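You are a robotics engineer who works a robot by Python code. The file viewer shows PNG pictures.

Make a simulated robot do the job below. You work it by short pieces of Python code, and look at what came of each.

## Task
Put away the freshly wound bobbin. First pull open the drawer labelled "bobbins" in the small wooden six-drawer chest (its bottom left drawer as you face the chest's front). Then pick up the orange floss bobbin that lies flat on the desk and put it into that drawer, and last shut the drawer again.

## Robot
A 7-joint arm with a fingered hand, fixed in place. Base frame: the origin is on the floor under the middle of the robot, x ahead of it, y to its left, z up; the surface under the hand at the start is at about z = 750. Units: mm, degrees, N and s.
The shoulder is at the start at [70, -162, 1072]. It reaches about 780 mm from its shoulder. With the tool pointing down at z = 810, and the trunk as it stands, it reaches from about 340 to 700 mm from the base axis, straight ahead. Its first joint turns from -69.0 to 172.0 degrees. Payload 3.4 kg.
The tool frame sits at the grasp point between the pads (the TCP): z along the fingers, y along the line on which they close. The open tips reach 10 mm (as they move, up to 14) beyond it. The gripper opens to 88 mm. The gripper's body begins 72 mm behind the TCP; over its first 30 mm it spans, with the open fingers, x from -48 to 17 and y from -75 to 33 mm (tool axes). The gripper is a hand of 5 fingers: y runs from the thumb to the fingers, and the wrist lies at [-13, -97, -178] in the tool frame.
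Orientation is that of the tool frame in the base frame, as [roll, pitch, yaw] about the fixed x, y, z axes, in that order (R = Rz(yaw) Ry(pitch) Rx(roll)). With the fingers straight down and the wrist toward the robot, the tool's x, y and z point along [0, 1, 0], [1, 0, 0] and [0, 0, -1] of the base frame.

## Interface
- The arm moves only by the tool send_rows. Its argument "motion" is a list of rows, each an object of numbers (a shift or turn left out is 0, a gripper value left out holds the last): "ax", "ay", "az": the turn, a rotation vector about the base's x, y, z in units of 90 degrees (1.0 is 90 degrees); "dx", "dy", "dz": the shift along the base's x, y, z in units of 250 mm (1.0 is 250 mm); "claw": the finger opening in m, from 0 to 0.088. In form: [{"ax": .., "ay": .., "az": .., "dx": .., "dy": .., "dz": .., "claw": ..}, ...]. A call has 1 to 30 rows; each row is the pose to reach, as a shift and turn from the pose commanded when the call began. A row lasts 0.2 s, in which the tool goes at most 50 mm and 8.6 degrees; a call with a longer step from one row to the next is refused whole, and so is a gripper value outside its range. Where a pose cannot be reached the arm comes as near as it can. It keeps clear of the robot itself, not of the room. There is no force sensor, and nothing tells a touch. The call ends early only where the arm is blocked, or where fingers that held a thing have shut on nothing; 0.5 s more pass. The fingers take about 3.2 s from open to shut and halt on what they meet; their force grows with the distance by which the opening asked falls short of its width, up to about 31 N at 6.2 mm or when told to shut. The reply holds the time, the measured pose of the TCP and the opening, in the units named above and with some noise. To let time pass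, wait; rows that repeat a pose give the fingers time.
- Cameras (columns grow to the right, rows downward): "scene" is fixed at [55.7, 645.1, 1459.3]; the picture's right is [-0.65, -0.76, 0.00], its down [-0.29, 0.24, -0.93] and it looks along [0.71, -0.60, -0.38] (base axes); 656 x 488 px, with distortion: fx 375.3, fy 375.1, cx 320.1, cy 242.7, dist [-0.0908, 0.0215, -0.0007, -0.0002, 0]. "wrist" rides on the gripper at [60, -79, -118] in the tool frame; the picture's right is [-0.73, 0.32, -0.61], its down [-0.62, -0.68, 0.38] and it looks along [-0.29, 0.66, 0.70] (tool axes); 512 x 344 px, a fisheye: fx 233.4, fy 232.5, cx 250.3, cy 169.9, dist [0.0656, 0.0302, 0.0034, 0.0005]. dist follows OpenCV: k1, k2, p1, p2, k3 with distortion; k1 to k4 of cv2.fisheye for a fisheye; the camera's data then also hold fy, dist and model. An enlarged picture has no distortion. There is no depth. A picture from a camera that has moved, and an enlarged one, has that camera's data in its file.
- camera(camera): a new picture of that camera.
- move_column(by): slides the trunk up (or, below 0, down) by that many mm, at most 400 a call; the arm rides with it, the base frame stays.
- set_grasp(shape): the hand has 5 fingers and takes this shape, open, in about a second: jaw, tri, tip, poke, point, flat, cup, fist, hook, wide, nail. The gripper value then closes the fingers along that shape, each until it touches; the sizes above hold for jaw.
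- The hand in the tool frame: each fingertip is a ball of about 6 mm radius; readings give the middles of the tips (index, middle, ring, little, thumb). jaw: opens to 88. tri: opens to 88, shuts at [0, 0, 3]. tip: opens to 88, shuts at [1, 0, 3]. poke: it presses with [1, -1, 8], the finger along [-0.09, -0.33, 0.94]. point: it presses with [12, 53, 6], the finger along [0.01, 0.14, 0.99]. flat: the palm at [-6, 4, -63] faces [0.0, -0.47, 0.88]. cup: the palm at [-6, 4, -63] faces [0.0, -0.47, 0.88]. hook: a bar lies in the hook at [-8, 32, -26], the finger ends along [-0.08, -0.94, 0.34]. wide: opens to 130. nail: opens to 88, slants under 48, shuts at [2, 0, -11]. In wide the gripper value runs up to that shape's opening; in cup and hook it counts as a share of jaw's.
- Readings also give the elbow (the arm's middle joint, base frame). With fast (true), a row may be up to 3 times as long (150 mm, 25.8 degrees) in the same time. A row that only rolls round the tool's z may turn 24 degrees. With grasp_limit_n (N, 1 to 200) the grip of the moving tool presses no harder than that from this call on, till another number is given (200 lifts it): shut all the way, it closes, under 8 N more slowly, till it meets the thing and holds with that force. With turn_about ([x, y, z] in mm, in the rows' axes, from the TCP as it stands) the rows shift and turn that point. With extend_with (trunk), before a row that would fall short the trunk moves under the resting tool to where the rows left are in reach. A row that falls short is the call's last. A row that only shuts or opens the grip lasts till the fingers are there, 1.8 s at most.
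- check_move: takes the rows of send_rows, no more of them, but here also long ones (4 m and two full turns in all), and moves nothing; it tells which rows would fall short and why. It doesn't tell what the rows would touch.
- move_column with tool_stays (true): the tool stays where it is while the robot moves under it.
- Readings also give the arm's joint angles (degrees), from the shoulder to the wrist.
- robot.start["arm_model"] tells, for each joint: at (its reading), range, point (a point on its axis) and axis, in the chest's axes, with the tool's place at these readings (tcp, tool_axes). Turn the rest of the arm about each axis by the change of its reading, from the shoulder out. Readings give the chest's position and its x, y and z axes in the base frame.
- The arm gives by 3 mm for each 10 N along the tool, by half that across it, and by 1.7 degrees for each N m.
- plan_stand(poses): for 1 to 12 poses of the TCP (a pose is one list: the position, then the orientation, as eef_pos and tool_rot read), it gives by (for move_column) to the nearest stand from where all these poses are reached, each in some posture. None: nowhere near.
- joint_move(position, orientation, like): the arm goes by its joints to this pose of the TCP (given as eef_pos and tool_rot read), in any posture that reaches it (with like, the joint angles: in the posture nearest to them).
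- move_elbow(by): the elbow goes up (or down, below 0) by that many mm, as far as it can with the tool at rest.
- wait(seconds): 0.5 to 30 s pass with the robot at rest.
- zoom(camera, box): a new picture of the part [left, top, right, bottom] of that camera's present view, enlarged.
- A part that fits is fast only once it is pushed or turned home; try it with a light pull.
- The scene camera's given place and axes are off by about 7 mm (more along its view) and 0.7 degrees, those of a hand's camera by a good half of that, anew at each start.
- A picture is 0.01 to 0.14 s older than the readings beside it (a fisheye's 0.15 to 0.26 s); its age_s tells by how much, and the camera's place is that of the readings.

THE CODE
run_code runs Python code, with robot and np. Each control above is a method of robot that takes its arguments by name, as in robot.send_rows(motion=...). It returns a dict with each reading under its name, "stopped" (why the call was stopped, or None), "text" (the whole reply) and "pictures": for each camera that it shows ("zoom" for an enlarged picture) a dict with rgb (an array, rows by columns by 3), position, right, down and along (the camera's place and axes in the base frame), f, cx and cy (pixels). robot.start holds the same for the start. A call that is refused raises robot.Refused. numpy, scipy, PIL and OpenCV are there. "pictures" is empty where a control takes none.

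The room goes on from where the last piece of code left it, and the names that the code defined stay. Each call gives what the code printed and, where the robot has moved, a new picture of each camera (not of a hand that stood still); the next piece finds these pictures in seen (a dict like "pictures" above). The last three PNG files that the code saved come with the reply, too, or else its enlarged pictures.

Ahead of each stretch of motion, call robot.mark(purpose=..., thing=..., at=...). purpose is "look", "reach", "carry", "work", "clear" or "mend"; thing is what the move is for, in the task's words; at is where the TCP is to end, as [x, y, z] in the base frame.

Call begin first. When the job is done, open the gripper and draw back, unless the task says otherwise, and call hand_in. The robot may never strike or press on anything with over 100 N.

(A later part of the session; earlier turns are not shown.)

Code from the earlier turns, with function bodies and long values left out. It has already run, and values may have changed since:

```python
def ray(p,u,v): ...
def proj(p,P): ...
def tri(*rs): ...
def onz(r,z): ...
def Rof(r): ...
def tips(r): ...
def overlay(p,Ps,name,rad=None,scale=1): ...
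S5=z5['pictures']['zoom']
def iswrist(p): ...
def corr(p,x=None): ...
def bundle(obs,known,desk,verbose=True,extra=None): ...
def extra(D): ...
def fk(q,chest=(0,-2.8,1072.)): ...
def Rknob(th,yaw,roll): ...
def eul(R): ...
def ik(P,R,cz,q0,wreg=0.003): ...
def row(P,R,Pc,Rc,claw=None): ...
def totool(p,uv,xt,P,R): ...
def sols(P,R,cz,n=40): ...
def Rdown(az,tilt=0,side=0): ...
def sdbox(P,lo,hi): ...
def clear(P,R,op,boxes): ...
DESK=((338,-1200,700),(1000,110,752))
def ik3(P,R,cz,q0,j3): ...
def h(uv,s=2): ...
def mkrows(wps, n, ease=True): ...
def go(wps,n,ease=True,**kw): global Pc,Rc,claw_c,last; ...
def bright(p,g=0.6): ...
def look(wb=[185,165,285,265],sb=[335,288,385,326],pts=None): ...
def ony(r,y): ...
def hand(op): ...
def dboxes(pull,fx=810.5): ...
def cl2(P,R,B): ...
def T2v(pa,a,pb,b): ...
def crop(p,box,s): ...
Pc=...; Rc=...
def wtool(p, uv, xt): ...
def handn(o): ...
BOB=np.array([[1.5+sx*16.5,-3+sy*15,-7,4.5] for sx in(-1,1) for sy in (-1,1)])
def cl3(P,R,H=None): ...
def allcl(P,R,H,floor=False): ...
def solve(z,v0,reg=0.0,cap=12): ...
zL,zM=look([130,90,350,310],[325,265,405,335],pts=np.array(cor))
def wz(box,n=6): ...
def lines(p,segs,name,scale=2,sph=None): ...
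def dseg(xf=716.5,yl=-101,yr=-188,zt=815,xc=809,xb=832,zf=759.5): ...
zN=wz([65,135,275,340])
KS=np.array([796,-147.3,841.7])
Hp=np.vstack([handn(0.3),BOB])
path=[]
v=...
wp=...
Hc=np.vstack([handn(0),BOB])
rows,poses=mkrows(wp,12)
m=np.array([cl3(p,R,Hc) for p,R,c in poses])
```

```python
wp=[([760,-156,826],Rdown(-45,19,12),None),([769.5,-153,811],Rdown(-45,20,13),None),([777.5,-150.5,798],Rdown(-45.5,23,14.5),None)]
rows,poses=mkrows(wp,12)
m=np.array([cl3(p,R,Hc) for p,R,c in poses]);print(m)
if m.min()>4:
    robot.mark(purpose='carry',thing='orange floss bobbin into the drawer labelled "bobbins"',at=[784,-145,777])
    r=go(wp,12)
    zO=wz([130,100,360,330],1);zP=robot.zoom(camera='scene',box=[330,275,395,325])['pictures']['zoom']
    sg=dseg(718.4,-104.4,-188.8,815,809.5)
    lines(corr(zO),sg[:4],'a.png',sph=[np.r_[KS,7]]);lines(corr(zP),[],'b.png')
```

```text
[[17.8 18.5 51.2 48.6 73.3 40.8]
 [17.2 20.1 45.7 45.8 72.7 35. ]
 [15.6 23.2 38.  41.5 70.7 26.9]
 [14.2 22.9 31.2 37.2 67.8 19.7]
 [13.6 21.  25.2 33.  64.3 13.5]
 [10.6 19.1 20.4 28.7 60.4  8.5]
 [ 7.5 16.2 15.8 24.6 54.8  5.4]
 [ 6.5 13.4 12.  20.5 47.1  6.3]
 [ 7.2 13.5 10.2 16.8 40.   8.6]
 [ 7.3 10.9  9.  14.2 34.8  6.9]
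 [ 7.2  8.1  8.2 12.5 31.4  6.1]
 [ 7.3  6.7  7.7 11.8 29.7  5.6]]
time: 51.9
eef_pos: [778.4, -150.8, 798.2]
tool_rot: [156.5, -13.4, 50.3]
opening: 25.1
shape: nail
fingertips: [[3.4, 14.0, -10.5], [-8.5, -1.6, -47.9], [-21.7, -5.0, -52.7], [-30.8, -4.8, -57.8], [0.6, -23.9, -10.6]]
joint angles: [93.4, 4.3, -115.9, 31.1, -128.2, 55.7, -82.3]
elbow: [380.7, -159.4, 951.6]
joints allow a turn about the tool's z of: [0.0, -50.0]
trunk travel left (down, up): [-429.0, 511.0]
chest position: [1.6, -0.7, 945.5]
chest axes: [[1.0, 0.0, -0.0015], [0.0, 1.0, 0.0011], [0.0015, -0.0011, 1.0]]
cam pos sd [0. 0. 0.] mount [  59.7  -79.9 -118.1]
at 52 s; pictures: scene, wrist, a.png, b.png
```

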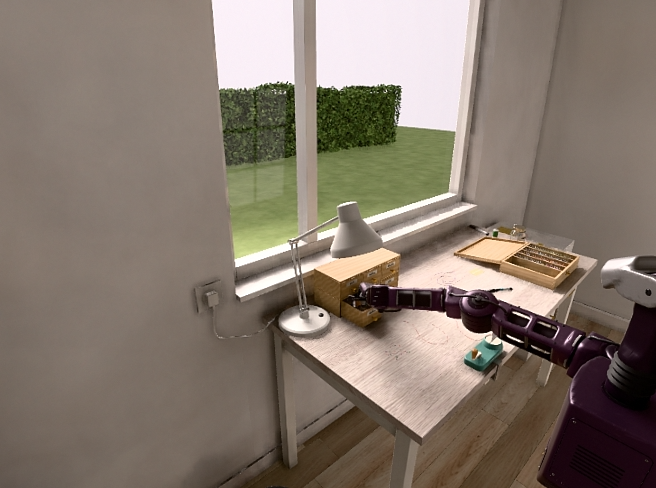

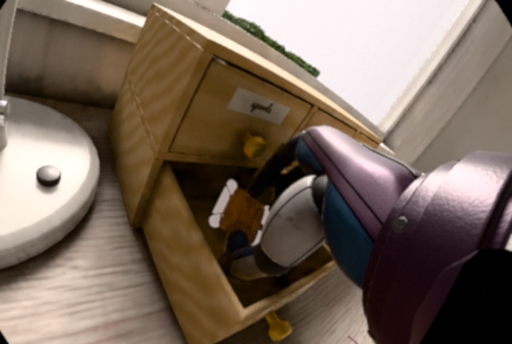

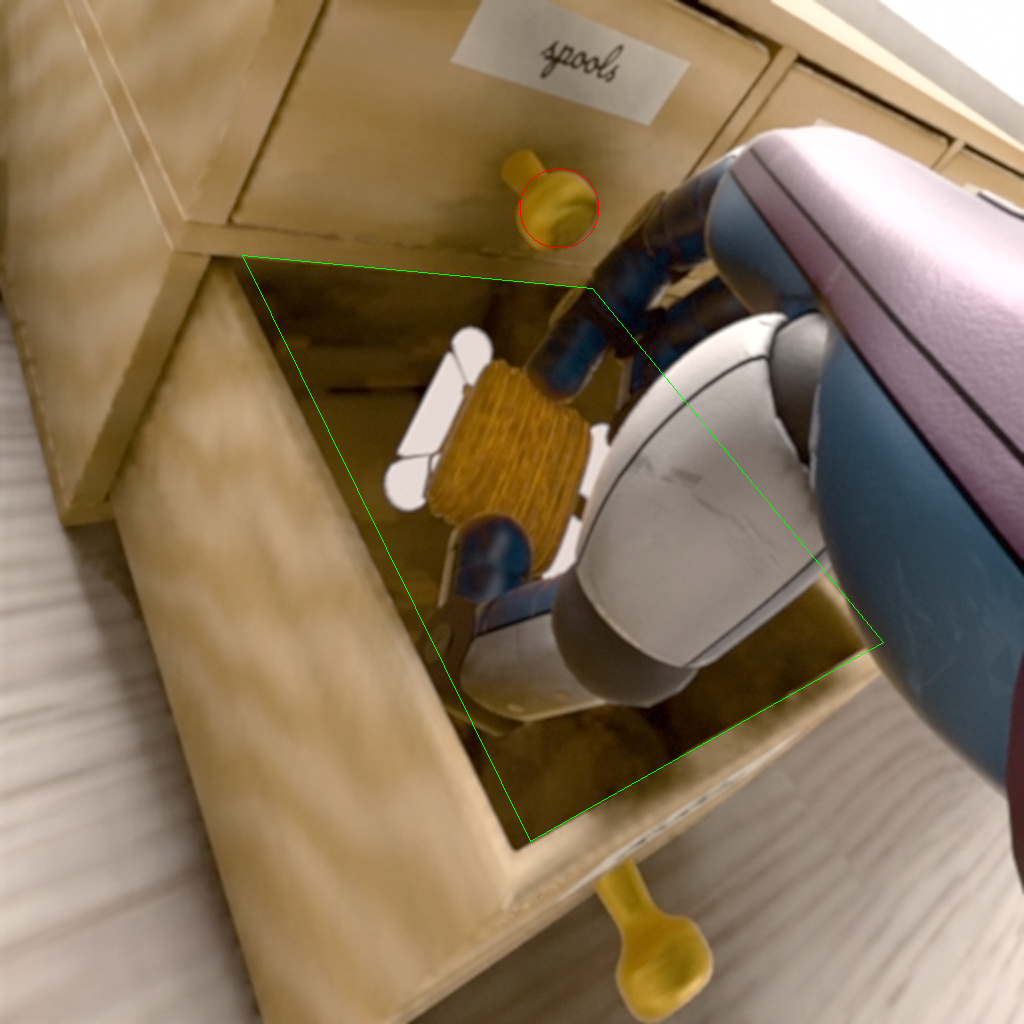

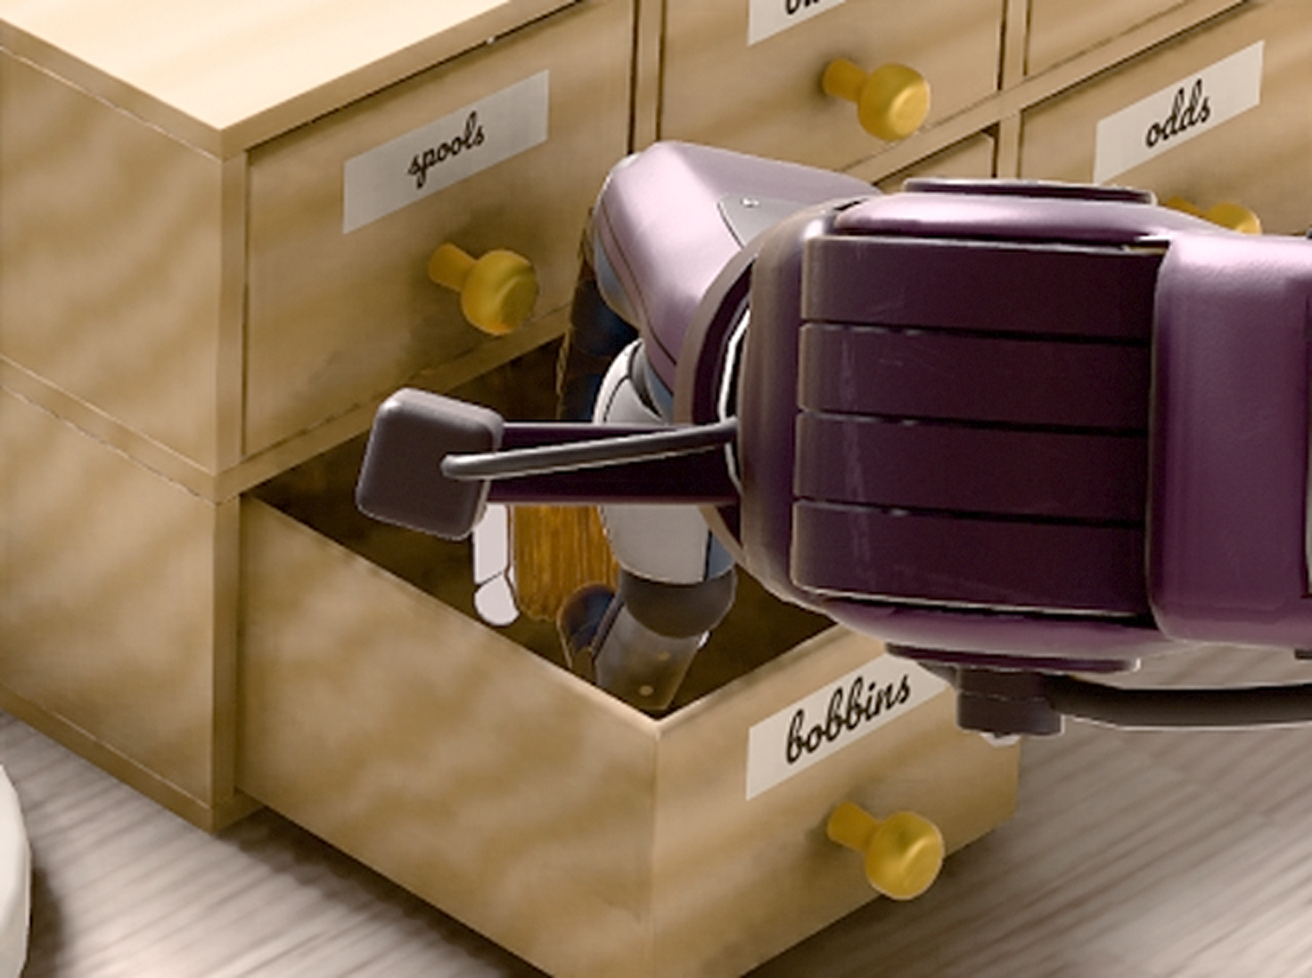

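```python
Pin,Rin=Pc.copy(),Rc.copy()
wp=[([779.3,-145.5,790],Rdown(-45,24,16),None),([782.8,-144.0,777],Rdown(-44.7,24.5,17.3),None)]
rows,poses=mkrows(wp,7)
m=np.array([cl3(p,R,Hc) for p,R,c in poses]);print(m)
if m.min()>1:
    robot.mark(purpose='carry',thing='orange floss bobbin into the drawer labelled "bobbins"',at=[783,-144,777])
    r=go(wp,7)
    zQ=wz([130,100,360,330],1);zR=robot.zoom(camera='scene',box=[330,275,395,325])['pictures']['zoom']
    lines(corr(zQ),sg[:4],'a.png',sph=[np.r_[KS,7]]);lines(corr(zR),[],'b.png')
```

```text
[[ 6.7  5.8  6.7 11.8 28.3  4.7]
 [ 5.4  4.3  4.8 12.1 25.4  3.4]
 [ 3.9  2.7  3.2 13.3 20.7  1.8]
 [ 2.8  2.5  2.7 13.6 15.7  1.6]
 [ 2.   2.4  2.5 12.8 11.8  1.6]
 [ 1.5  2.3  2.6 12.3  9.   2.1]
 [ 1.5  2.   2.6 12.   7.6  2.3]]
time: 53.8
eef_pos: [783.8, -145.1, 776.6]
tool_rot: [154.8, -15.7, 52.9]
opening: 23.8
shape: nail
fingertips: [[1.9, 14.7, -9.9], [-8.5, -1.6, -47.9], [-20.8, -4.1, -53.3], [-30.8, -4.8, -57.8], [0.1, -24.6, -10.3]]
joint angles: [91.0, 4.7, -117.5, 32.2, -132.2, 51.4, -76.2]
elbow: [380.8, -164.8, 938.5]
joints allow a turn about the tool's z of: [0.0, -50.0]
trunk travel left (down, up): [-429.0, 511.0]
chest position: [1.6, -0.9, 945.5]
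chest axes: [[1.0, 0.0, -0.0014], [0.0, 1.0, 0.0012], [0.0014, -0.0012, 1.0]]
cam pos sd [0. 0. 0.] mount [  59.4  -78.8 -117.7]
at 54 s; pictures: scene, wrist, a.png, b.png
```

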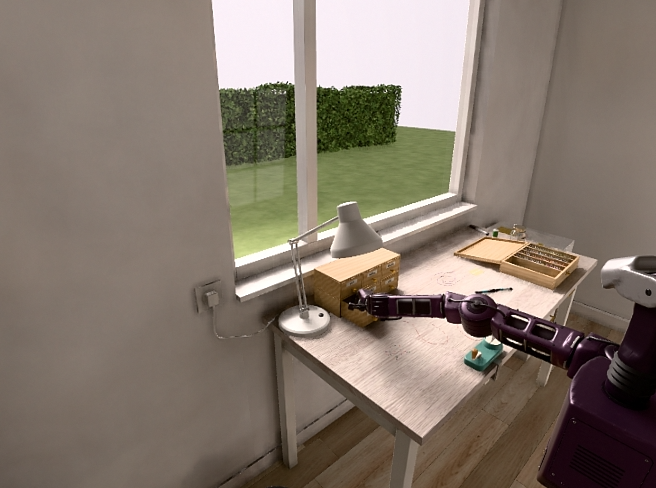

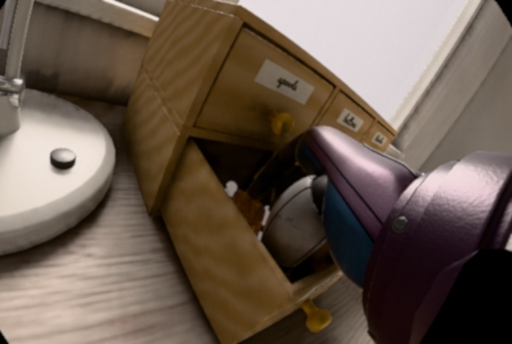

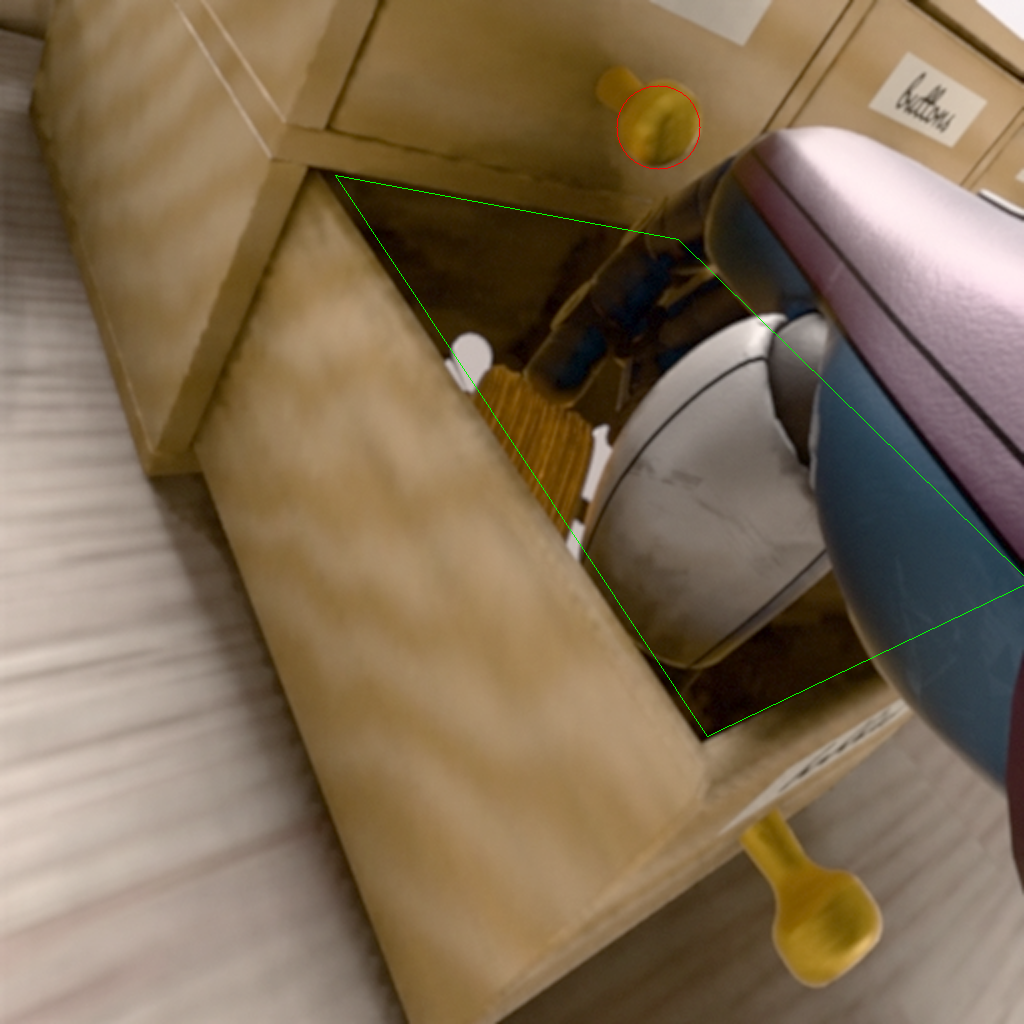

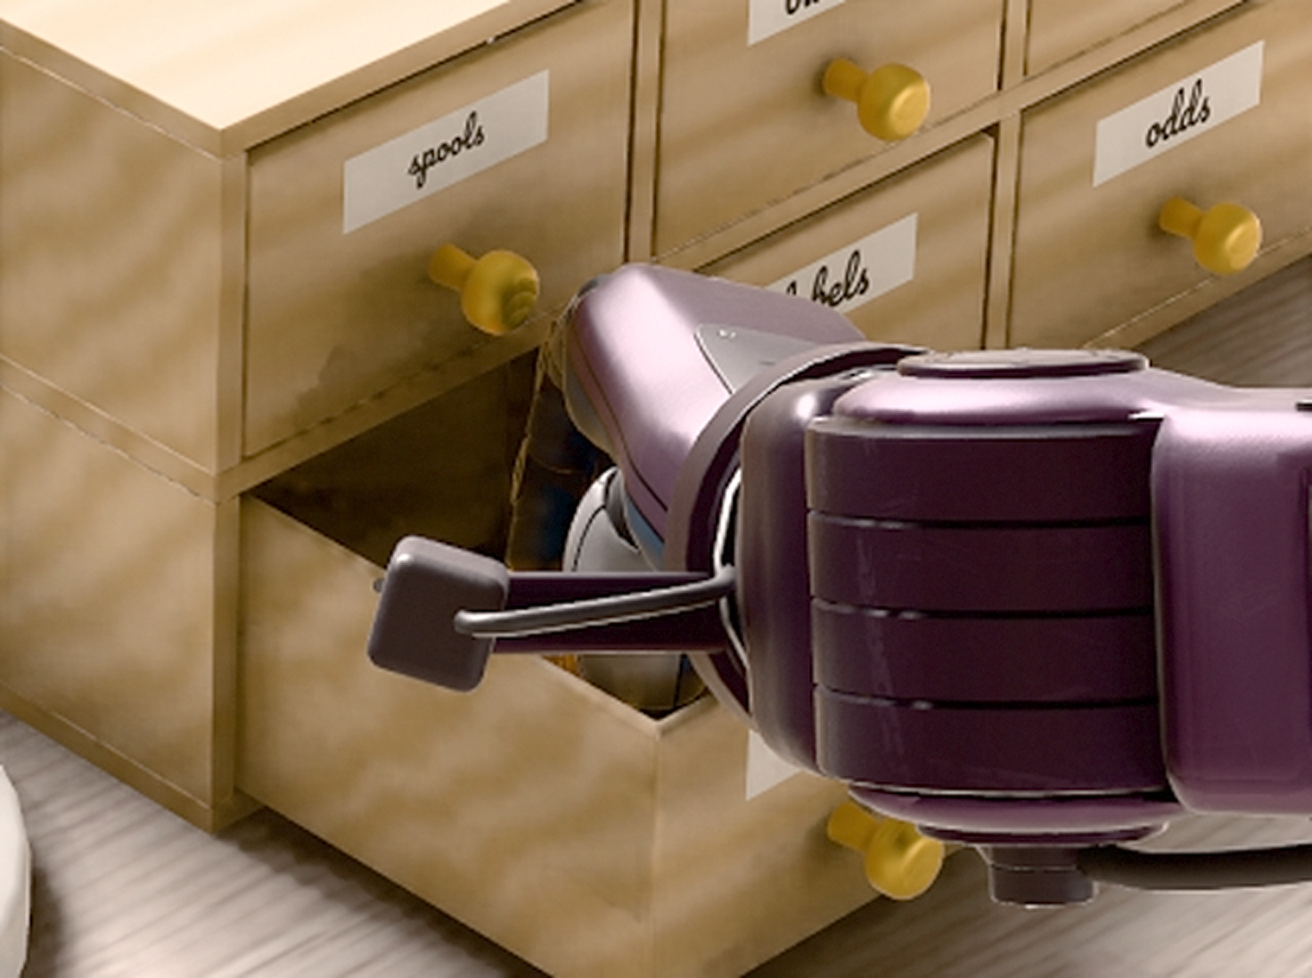

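```python
print(cl3(Pc,Rc,handn(.7)))
robot.mark(purpose='clear',thing='orange floss bobbin',at=[755,-155,828])
last=robot.send_rows(motion=[dict(claw=0.036)]);claw_c=0.036;print(last['text'])
zS=wz([130,100,360,330],1);zT=robot.zoom(camera='scene',box=[330,275,395,325])['pictures']['zoom']
lines(corr(zS),[],'a.png');lines(corr(zT),[],'b.png')
```

```text
[ 0.4  2.   1.2  8.1 10.2  1.9]
time: 55.1
eef_pos: [784.0, -145.0, 777.0]
tool_rot: [154.8, -15.7, 52.9]
opening: 36.7
shape: nail
fingertips: [[0.8, 23.9, -11.7], [-7.5, -3.1, -40.3], [-21.5, -6.3, -48.2], [-30.6, -6.6, -55.4], [1.4, -24.9, -11.3]]
joint angles: [91.1, 4.8, -117.5, 32.2, -132.2, 51.4, -76.2]
elbow: [380.8, -164.8, 938.5]
joints allow a turn about the tool's z of: [0.0, -50.0]
trunk travel left (down, up): [-429.0, 511.0]
chest position: [1.6, -0.7, 945.5]
chest axes: [[1.0, 0.0, -0.0015], [0.0, 1.0, 0.0011], [0.0015, -0.0011, 1.0]]
cam pos sd [0. 0. 0.] mount [  59.6  -78.6 -117.9]
at 55 s; pictures: scene, wrist, a.png, b.png
```

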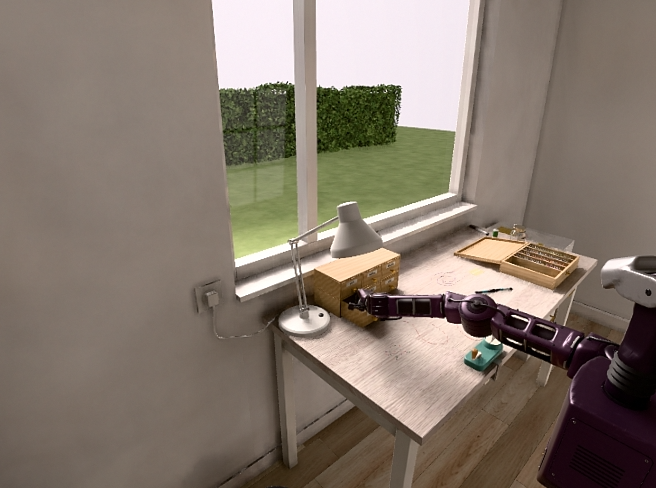

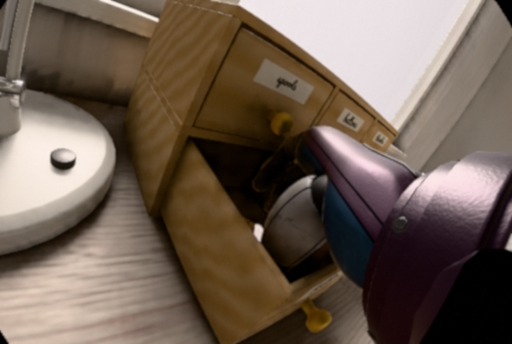

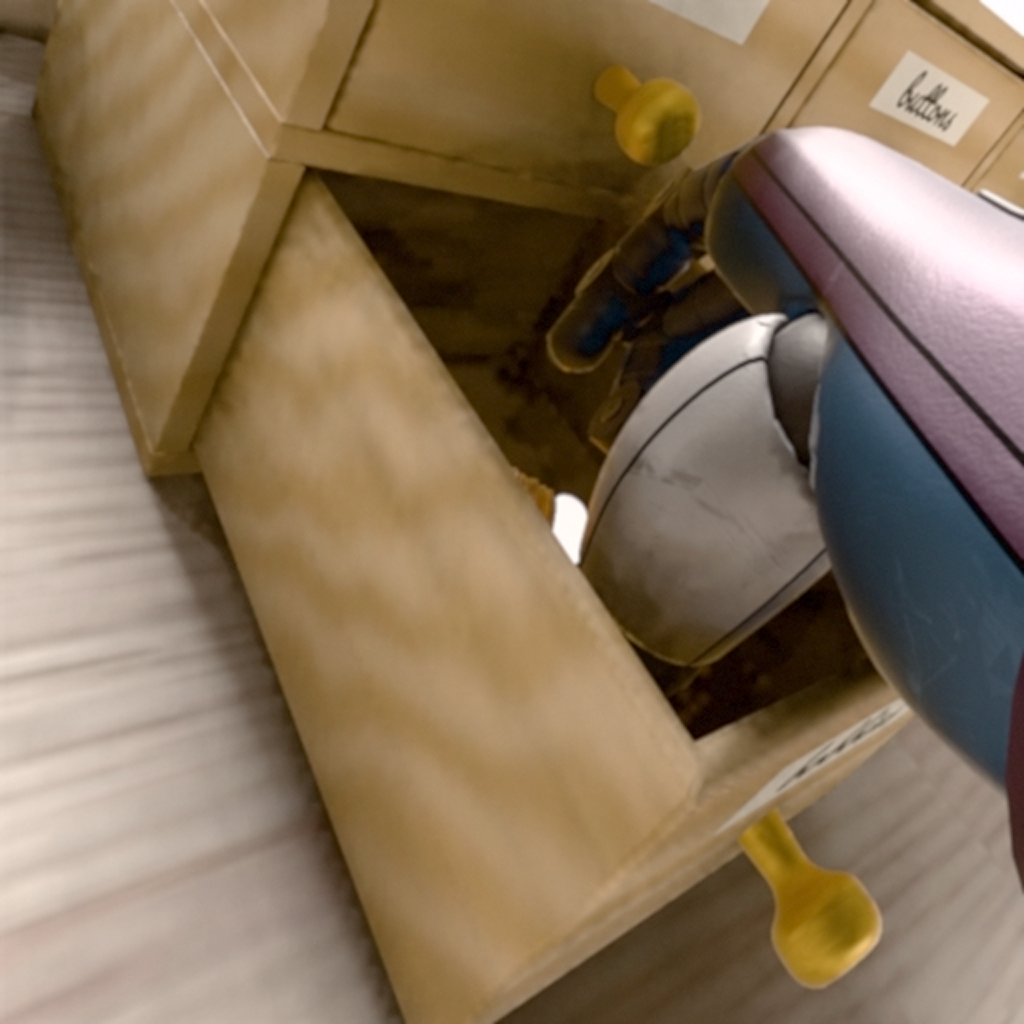

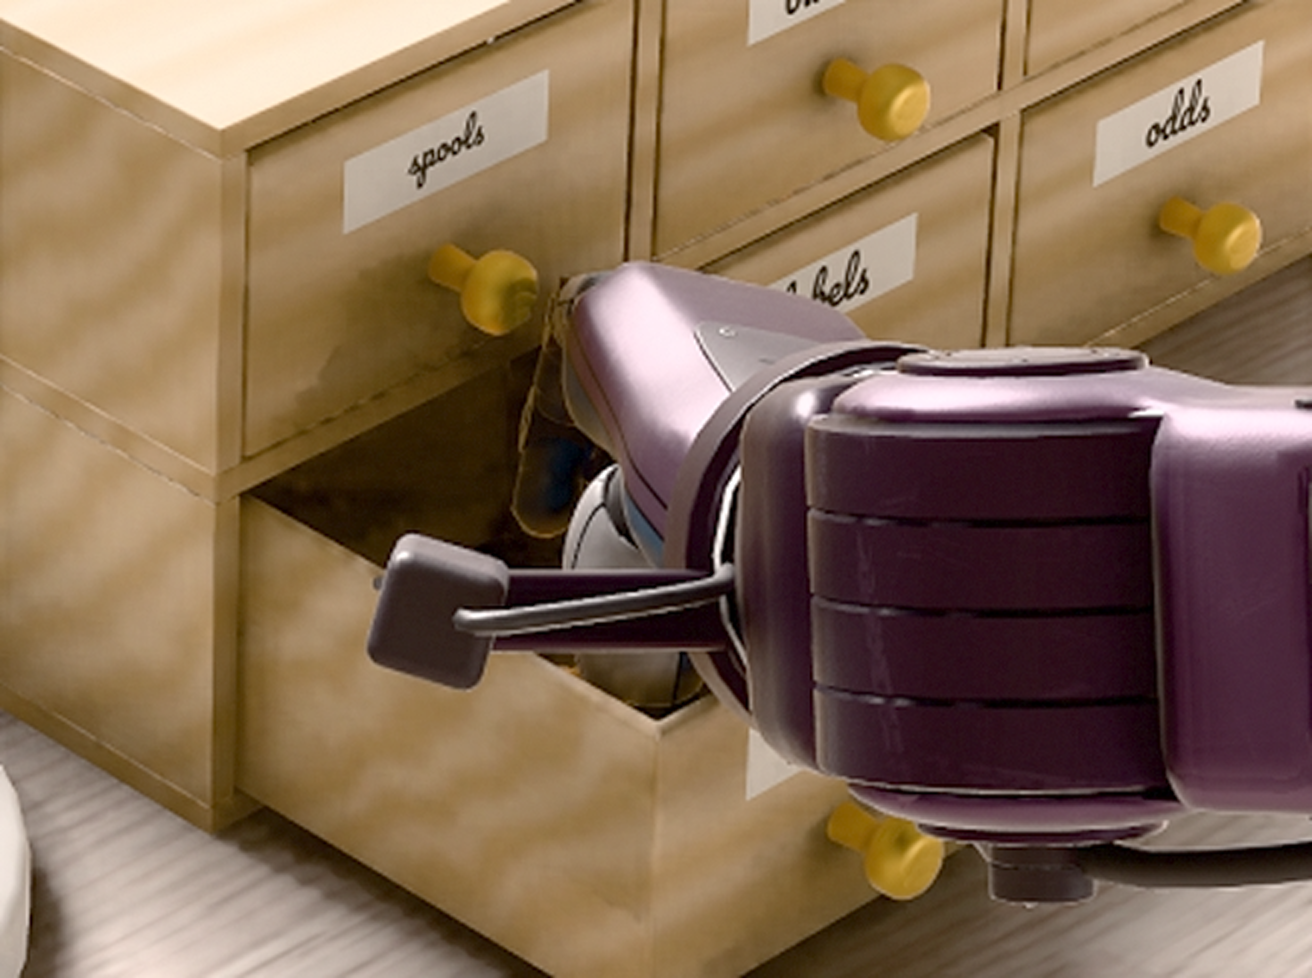

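```python
wp=[([779.3,-145.8,790],Rdown(-45,24,16),None),([777.0,-150.5,798],Rdown(-45.5,23,14.5),None),([769,-153,811],Rdown(-45,20,13),None),([757,-155,827],Rdown(-46,19,13),None),([715,-150,848],Rdown(-54,16,25),None)]
rows,poses=mkrows(wp,15)
m=np.array([np.r_[p,cl3(p,R,handn(.6))] for p,R,c in poses]);print(m)
if m[:,3:].min()>0.3:
    robot.mark(purpose='clear',thing='orange floss bobbin',at=[715,-150,848])
    r=go(wp,15)
    zU=wz([90,100,320,330],1);zV=robot.zoom(camera='scene',box=[330,275,395,325])['pictures']['zoom']
    lines(corr(zU),[],'a.png');lines(corr(zV),[],'b.png')
```

```text
[[ 781.9 -144.1  780.4    1.1    2.4    1.3    9.2   13.8    1.8]
 [ 780.2 -145.1  786.7    2.2    2.1    1.8   10.4   20.3    2.7]
 [ 778.  -148.8  794.9    4.3    4.3    4.9   12.1   28.9    7.2]
 [ 774.7 -151.6  802.6    5.8   10.8    7.9   14.7   37.4   10.2]
 [ 769.4 -152.9  810.4    5.    17.4    9.5   18.9   46.    12.6]
 [ 763.8 -154.2  818.9    5.1   23.9   13.1   24.3   54.8   16.4]
 [ 757.7 -155.   826.4   10.4   29.1   18.3   30.3   62.5   21.3]
 [ 751.5 -155.   831.4   14.2   32.9   22.    37.4   67.6   27.5]
 [ 745.2 -154.8  836.1   17.8   36.7   26.1   44.5   72.4   34.3]
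 [ 738.7 -154.4  840.3   21.3   40.3   30.9   51.7   76.8   41.3]
 [ 732.2 -153.7  843.8   25.    43.4   35.1   59.1   80.4   48.4]
 [ 725.4 -152.6  846.4   28.6   45.8   38.5   66.6   83.5   55.3]
 [ 720.3 -151.4  847.6   31.3   46.9   40.4   72.4   85.4   60.4]
 [ 716.8 -150.5  848.    33.    47.4   41.2   76.3   86.3   63.7]
 [ 715.  -150.   848.    33.8   47.5   41.6   78.2   86.8   65.3]]
time: 58.4
eef_pos: [715.8, -150.5, 847.7]
tool_rot: [162.3, -24.0, 43.5]
opening: 35.0
shape: nail
fingertips: [[0.8, 23.9, -11.7], [-7.5, -3.1, -40.3], [-21.0, -5.7, -46.4], [-31.6, -7.6, -52.1], [0.7, -24.2, -11.3]]
joint angles: [105.3, 21.2, -113.4, 69.9, -130.2, 71.1, -59.9]
elbow: [360.3, -249.2, 1011.4]
joints allow a turn about the tool's z of: [40.0, -80.0]
trunk travel left (down, up): [-429.0, 511.0]
chest position: [1.4, -1.0, 945.5]
chest axes: [[1.0, 0.0, -0.0012], [0.0, 1.0, 0.0014], [0.0012, -0.0014, 1.0]]
cam pos sd [0. 0. 0.] mount [  60.2  -79.5 -117.8]
at 58 s; pictures: scene, wrist, a.png, b.png
```

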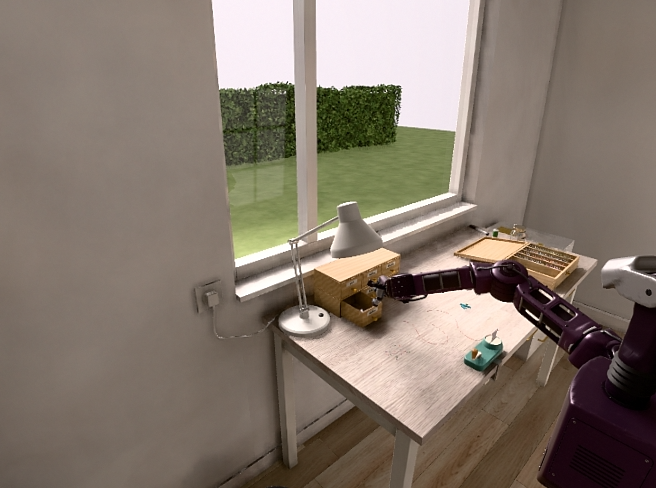

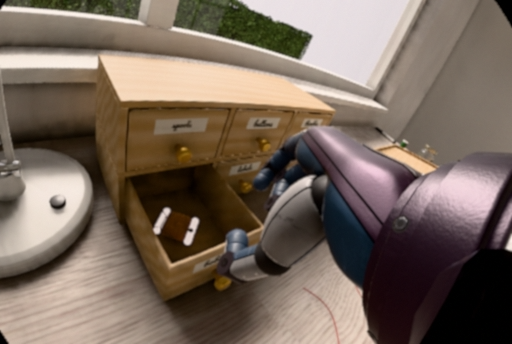

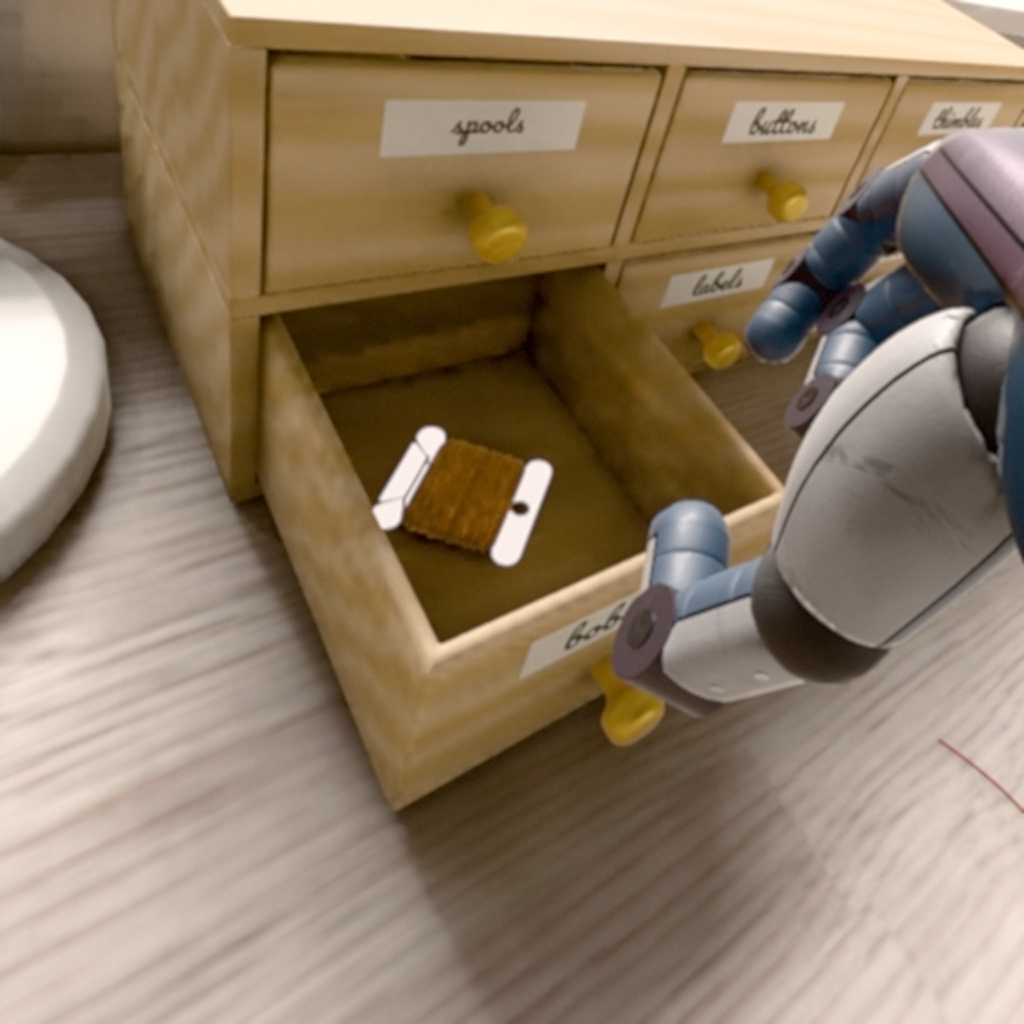

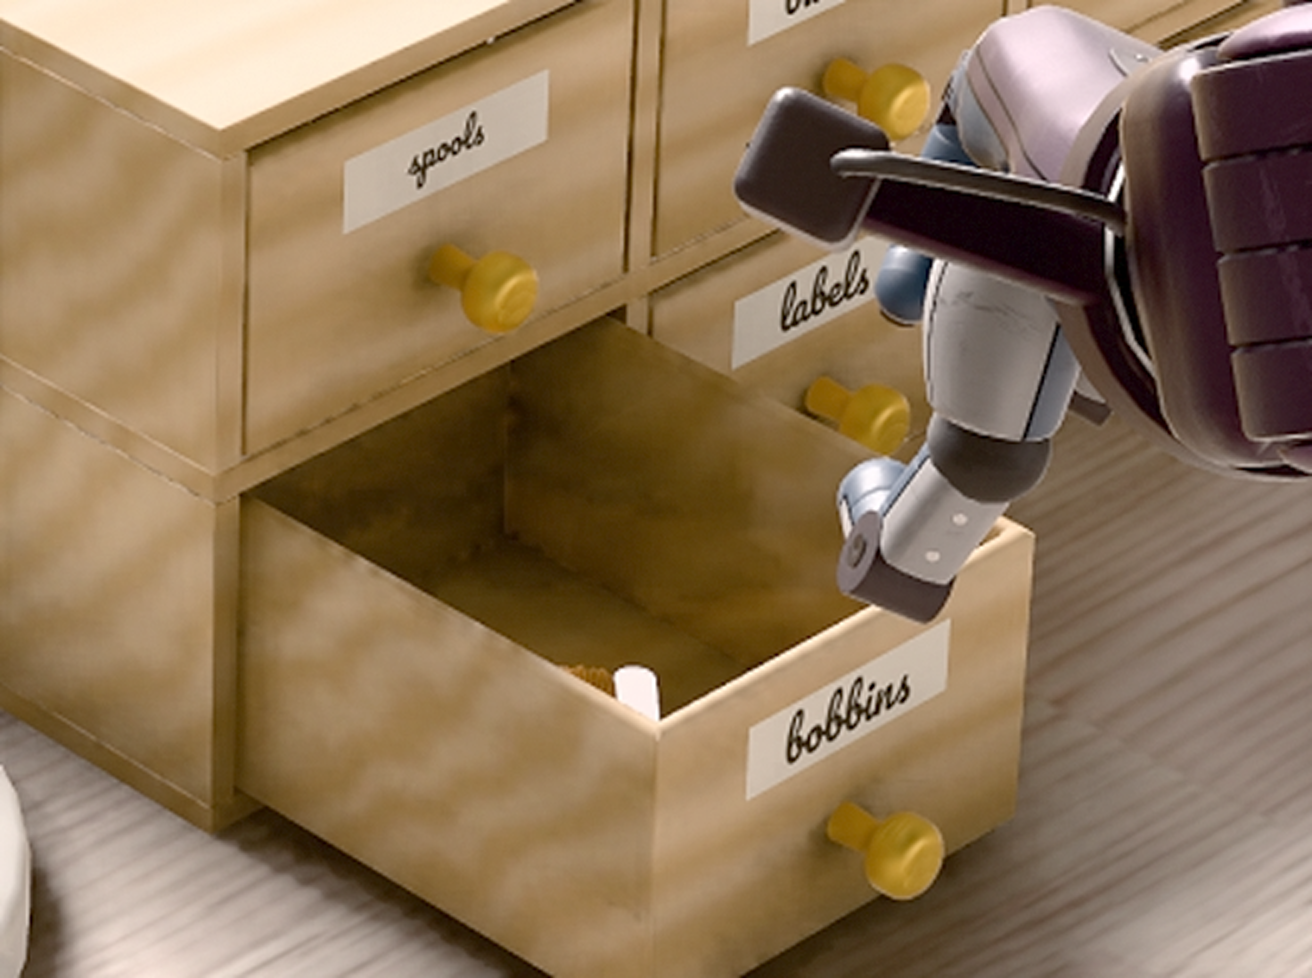

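```python
Rp=Rknob(36,26,5)
tipc=np.array([12,52,0.])
Ppre=np.array([697,-147.5,795])-Rp@tipc;Pend=np.array([804,-147,795])-Rp@tipc
print(Ppre,Pend)
robot.mark(purpose='reach',thing='front of the drawer labelled "bobbins"',at=Ppre.tolist())
last=robot.set_grasp(shape='point');print(last['opening'],last['fingertips'])
ft=np.array(last['fingertips'])
Hpt=np.vstack([hand(60)[19:]]+[np.r_[ft[0]*(1-t)+np.array([8,26,-67])*t,6+4*t] for t in np.linspace(0,1,10)]+[np.r_[f,7] for f in ft[1:]]+[[0,-35,-25,10]])
Ppre=np.array([697,-147.5,795])-Rp@ft[0];Pend=np.array([804,-147,795])-Rp@ft[0]
wp=[([675,-128,835],Rknob(50,28,9),None),(Ppre+[-4,-4,17],Rknob(39,26,6),None),(Ppre,Rp,None)]
rows,poses=mkrows(wp,11)
KB=((696,-155,768),(714,-140,784))
for p,R,c in poses:
    W=p+Hpt[:,:3]@R.T
    print(p,cl3(p,R,Hpt).min().round(1),[(sdbox(W,np.array(b[0],float),np.array(b[1],float))-Hpt[:,3]).min().round(1) for b in (KB,DESK)])
print(robot.check_move(motion=rows+[row(Pend,Rp,Pc,Rc)])['text'])
qq=np.array(last['joint angles'])
for P in (Ppre,Pend):
    q,e=ik3(P,Rp,945,qq,-115);print(q,e,fk(q,(0,-2.8,945))[2][3])
```

```text
[ 667.9 -104.9  781.5] [ 774.9 -104.4  781.5]
0.0 [[12.7, 55.1, -1.3], [-8.2, -6.0, -46.3], [-21.6, -8.9, -46.8], [-31.9, -9.3, -51.7], [15.6, 28.7, -22.5]]
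[ 710.5 -148.3  847.9] 40.8 [np.float64(64.1), np.float64(92.1)]
[ 702.  -144.7  846.9] 46.2 [np.float64(66.9), np.float64(91.8)]
[ 690.5 -139.2  843.9] 42.7 [np.float64(71.0), np.float64(89.8)]
[ 681.3 -133.6  839.7] 36.3 [np.float64(69.8), np.float64(86.6)]
[ 674.8 -127.8  834.8] 30.2 [np.float64(62.5), np.float64(82.6)]
[ 669.9 -121.4  827.5] 24.6 [np.float64(54.2), np.float64(75.1)]
[ 665.9 -114.7  816.7] 18.0 [np.float64(42.7), np.float64(62.1)]
[ 663.4 -108.5  803.9] 14.2 [np.float64(29.5), np.float64(45.6)]
[ 663.4 -104.8  793.3] 14.3 [np.float64(18.8), np.float64(32.3)]
[ 665.7 -102.8  784.6] 12.3 [np.float64(9.7), np.float64(21.8)]
[ 667.1 -101.9  779.9] 11.0 [np.float64(5.0), np.float64(16.2)]
every row is in reach
fingertips at the last pose, as now bent (base frame): [[804.0, -147.0, 794.0], [734.0, -113.0, 802.0], [725.0, -114.0, 792.0], [716.0, -120.0, 786.0], [779.0, -128.0, 808.0]]
[  96.9   26.9 -115.    93.4 -151.9   74.8  -11.4] 3.426103265201186e-05 [ 357.  -278.9  968.2]
[  92.1   12.  -115.    52.  -142.6   52.3  -26.1] 2.5164885433332568e-05 [ 378.3 -201.1  944.3]
at 60 s; pictures: scene, wrist
```

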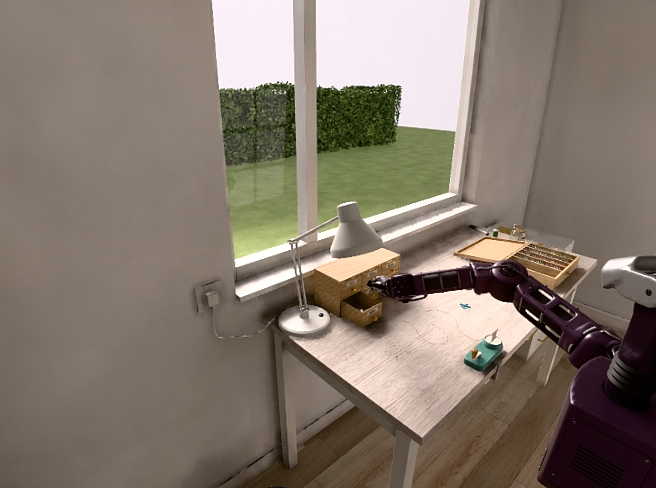

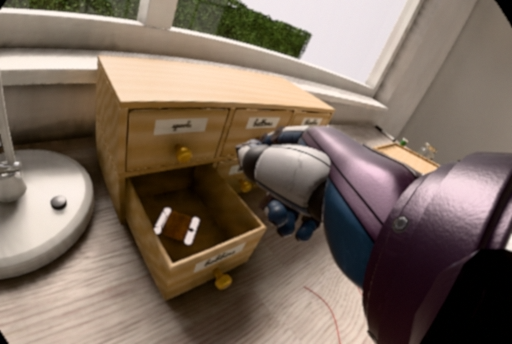

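```python
Ppre=Ppre+[0,0,1];Pend=np.array([801.5,-147,796])-Rp@ft[0]
wp=[([675,-128,835],Rknob(50,28,9),None),(Ppre+[-4,-4,17],Rknob(39,26,6),None),(Ppre,Rp,None)]
robot.mark(purpose='reach',thing='front of the drawer labelled "bobbins"',at=Ppre.tolist())
r=go(wp,11)
if r is not None and r['stopped'] is None and last['elbow'][2]>905:
    robot.mark(purpose='work',thing='drawer labelled "bobbins" (push shut)',at=Pend.tolist())
    r=go([(Pend,Rp,None)],17)
print(tips(last)[0])
zW=wz([90,90,300,300],1);zX=robot.zoom(camera='scene',box=[330,280,375,320])['pictures']['zoom']
lines(corr(zW),[],'a.png');lines(corr(zX),[],'b.png');lines(corr(S5),[],'c.png')
```

```text
time: 62.7
eef_pos: [667.6, -100.0, 780.5]
tool_rot: [172.9, -51.3, 31.9]
opening: 0.0
shape: point
fingertips: [[10.8, 53.3, -0.5], [-8.0, -6.1, -48.7], [-19.7, -7.6, -53.2], [-31.2, -8.4, -55.6], [15.2, 26.4, -21.7]]
joint angles: [102.3, 24.4, -122.7, 93.6, -148.2, 71.8, -6.5]
elbow: [360.3, -267.1, 992.0]
joints allow a turn about the tool's z of: [350.0, -20.0]
trunk travel left (down, up): [-429.0, 511.0]
chest position: [1.1, -1.6, 945.0]
chest axes: [[1.0, 0.0, -0.0012], [0.0, 1.0, 0.0012], [0.0012, -0.0012, 1.0]]
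time: 66.5
eef_pos: [770.7, -100.9, 780.8]
tool_rot: [173.0, -51.4, 31.9]
opening: 80.5
shape: point
fingertips: [[11.4, 52.7, -0.1], [-8.0, -6.1, -48.7], [-19.7, -7.6, -53.2], [-31.2, -8.4, -55.6], [15.2, 26.4, -21.7]]
joint angles: [94.5, 11.9, -119.7, 53.7, -139.8, 51.5, -23.9]
elbow: [379.6, -200.6, 954.0]
joints allow a turn about the tool's z of: [40.0, -30.0]
trunk travel left (down, up): [-429.0, 511.0]
chest position: [1.2, -1.5, 945.0]
chest axes: [[1.0, -0.0001, -0.0013], [0.0001, 1.0, 0.0012], [0.0013, -0.0012, 1.0]]
[ 800.  -144.2  793.8]
cam pos sd [0. 0. 0.] mount [  60.4  -77.7 -118.5]
at 67 s; pictures: scene, wrist, a.png, b.png, c.png
```

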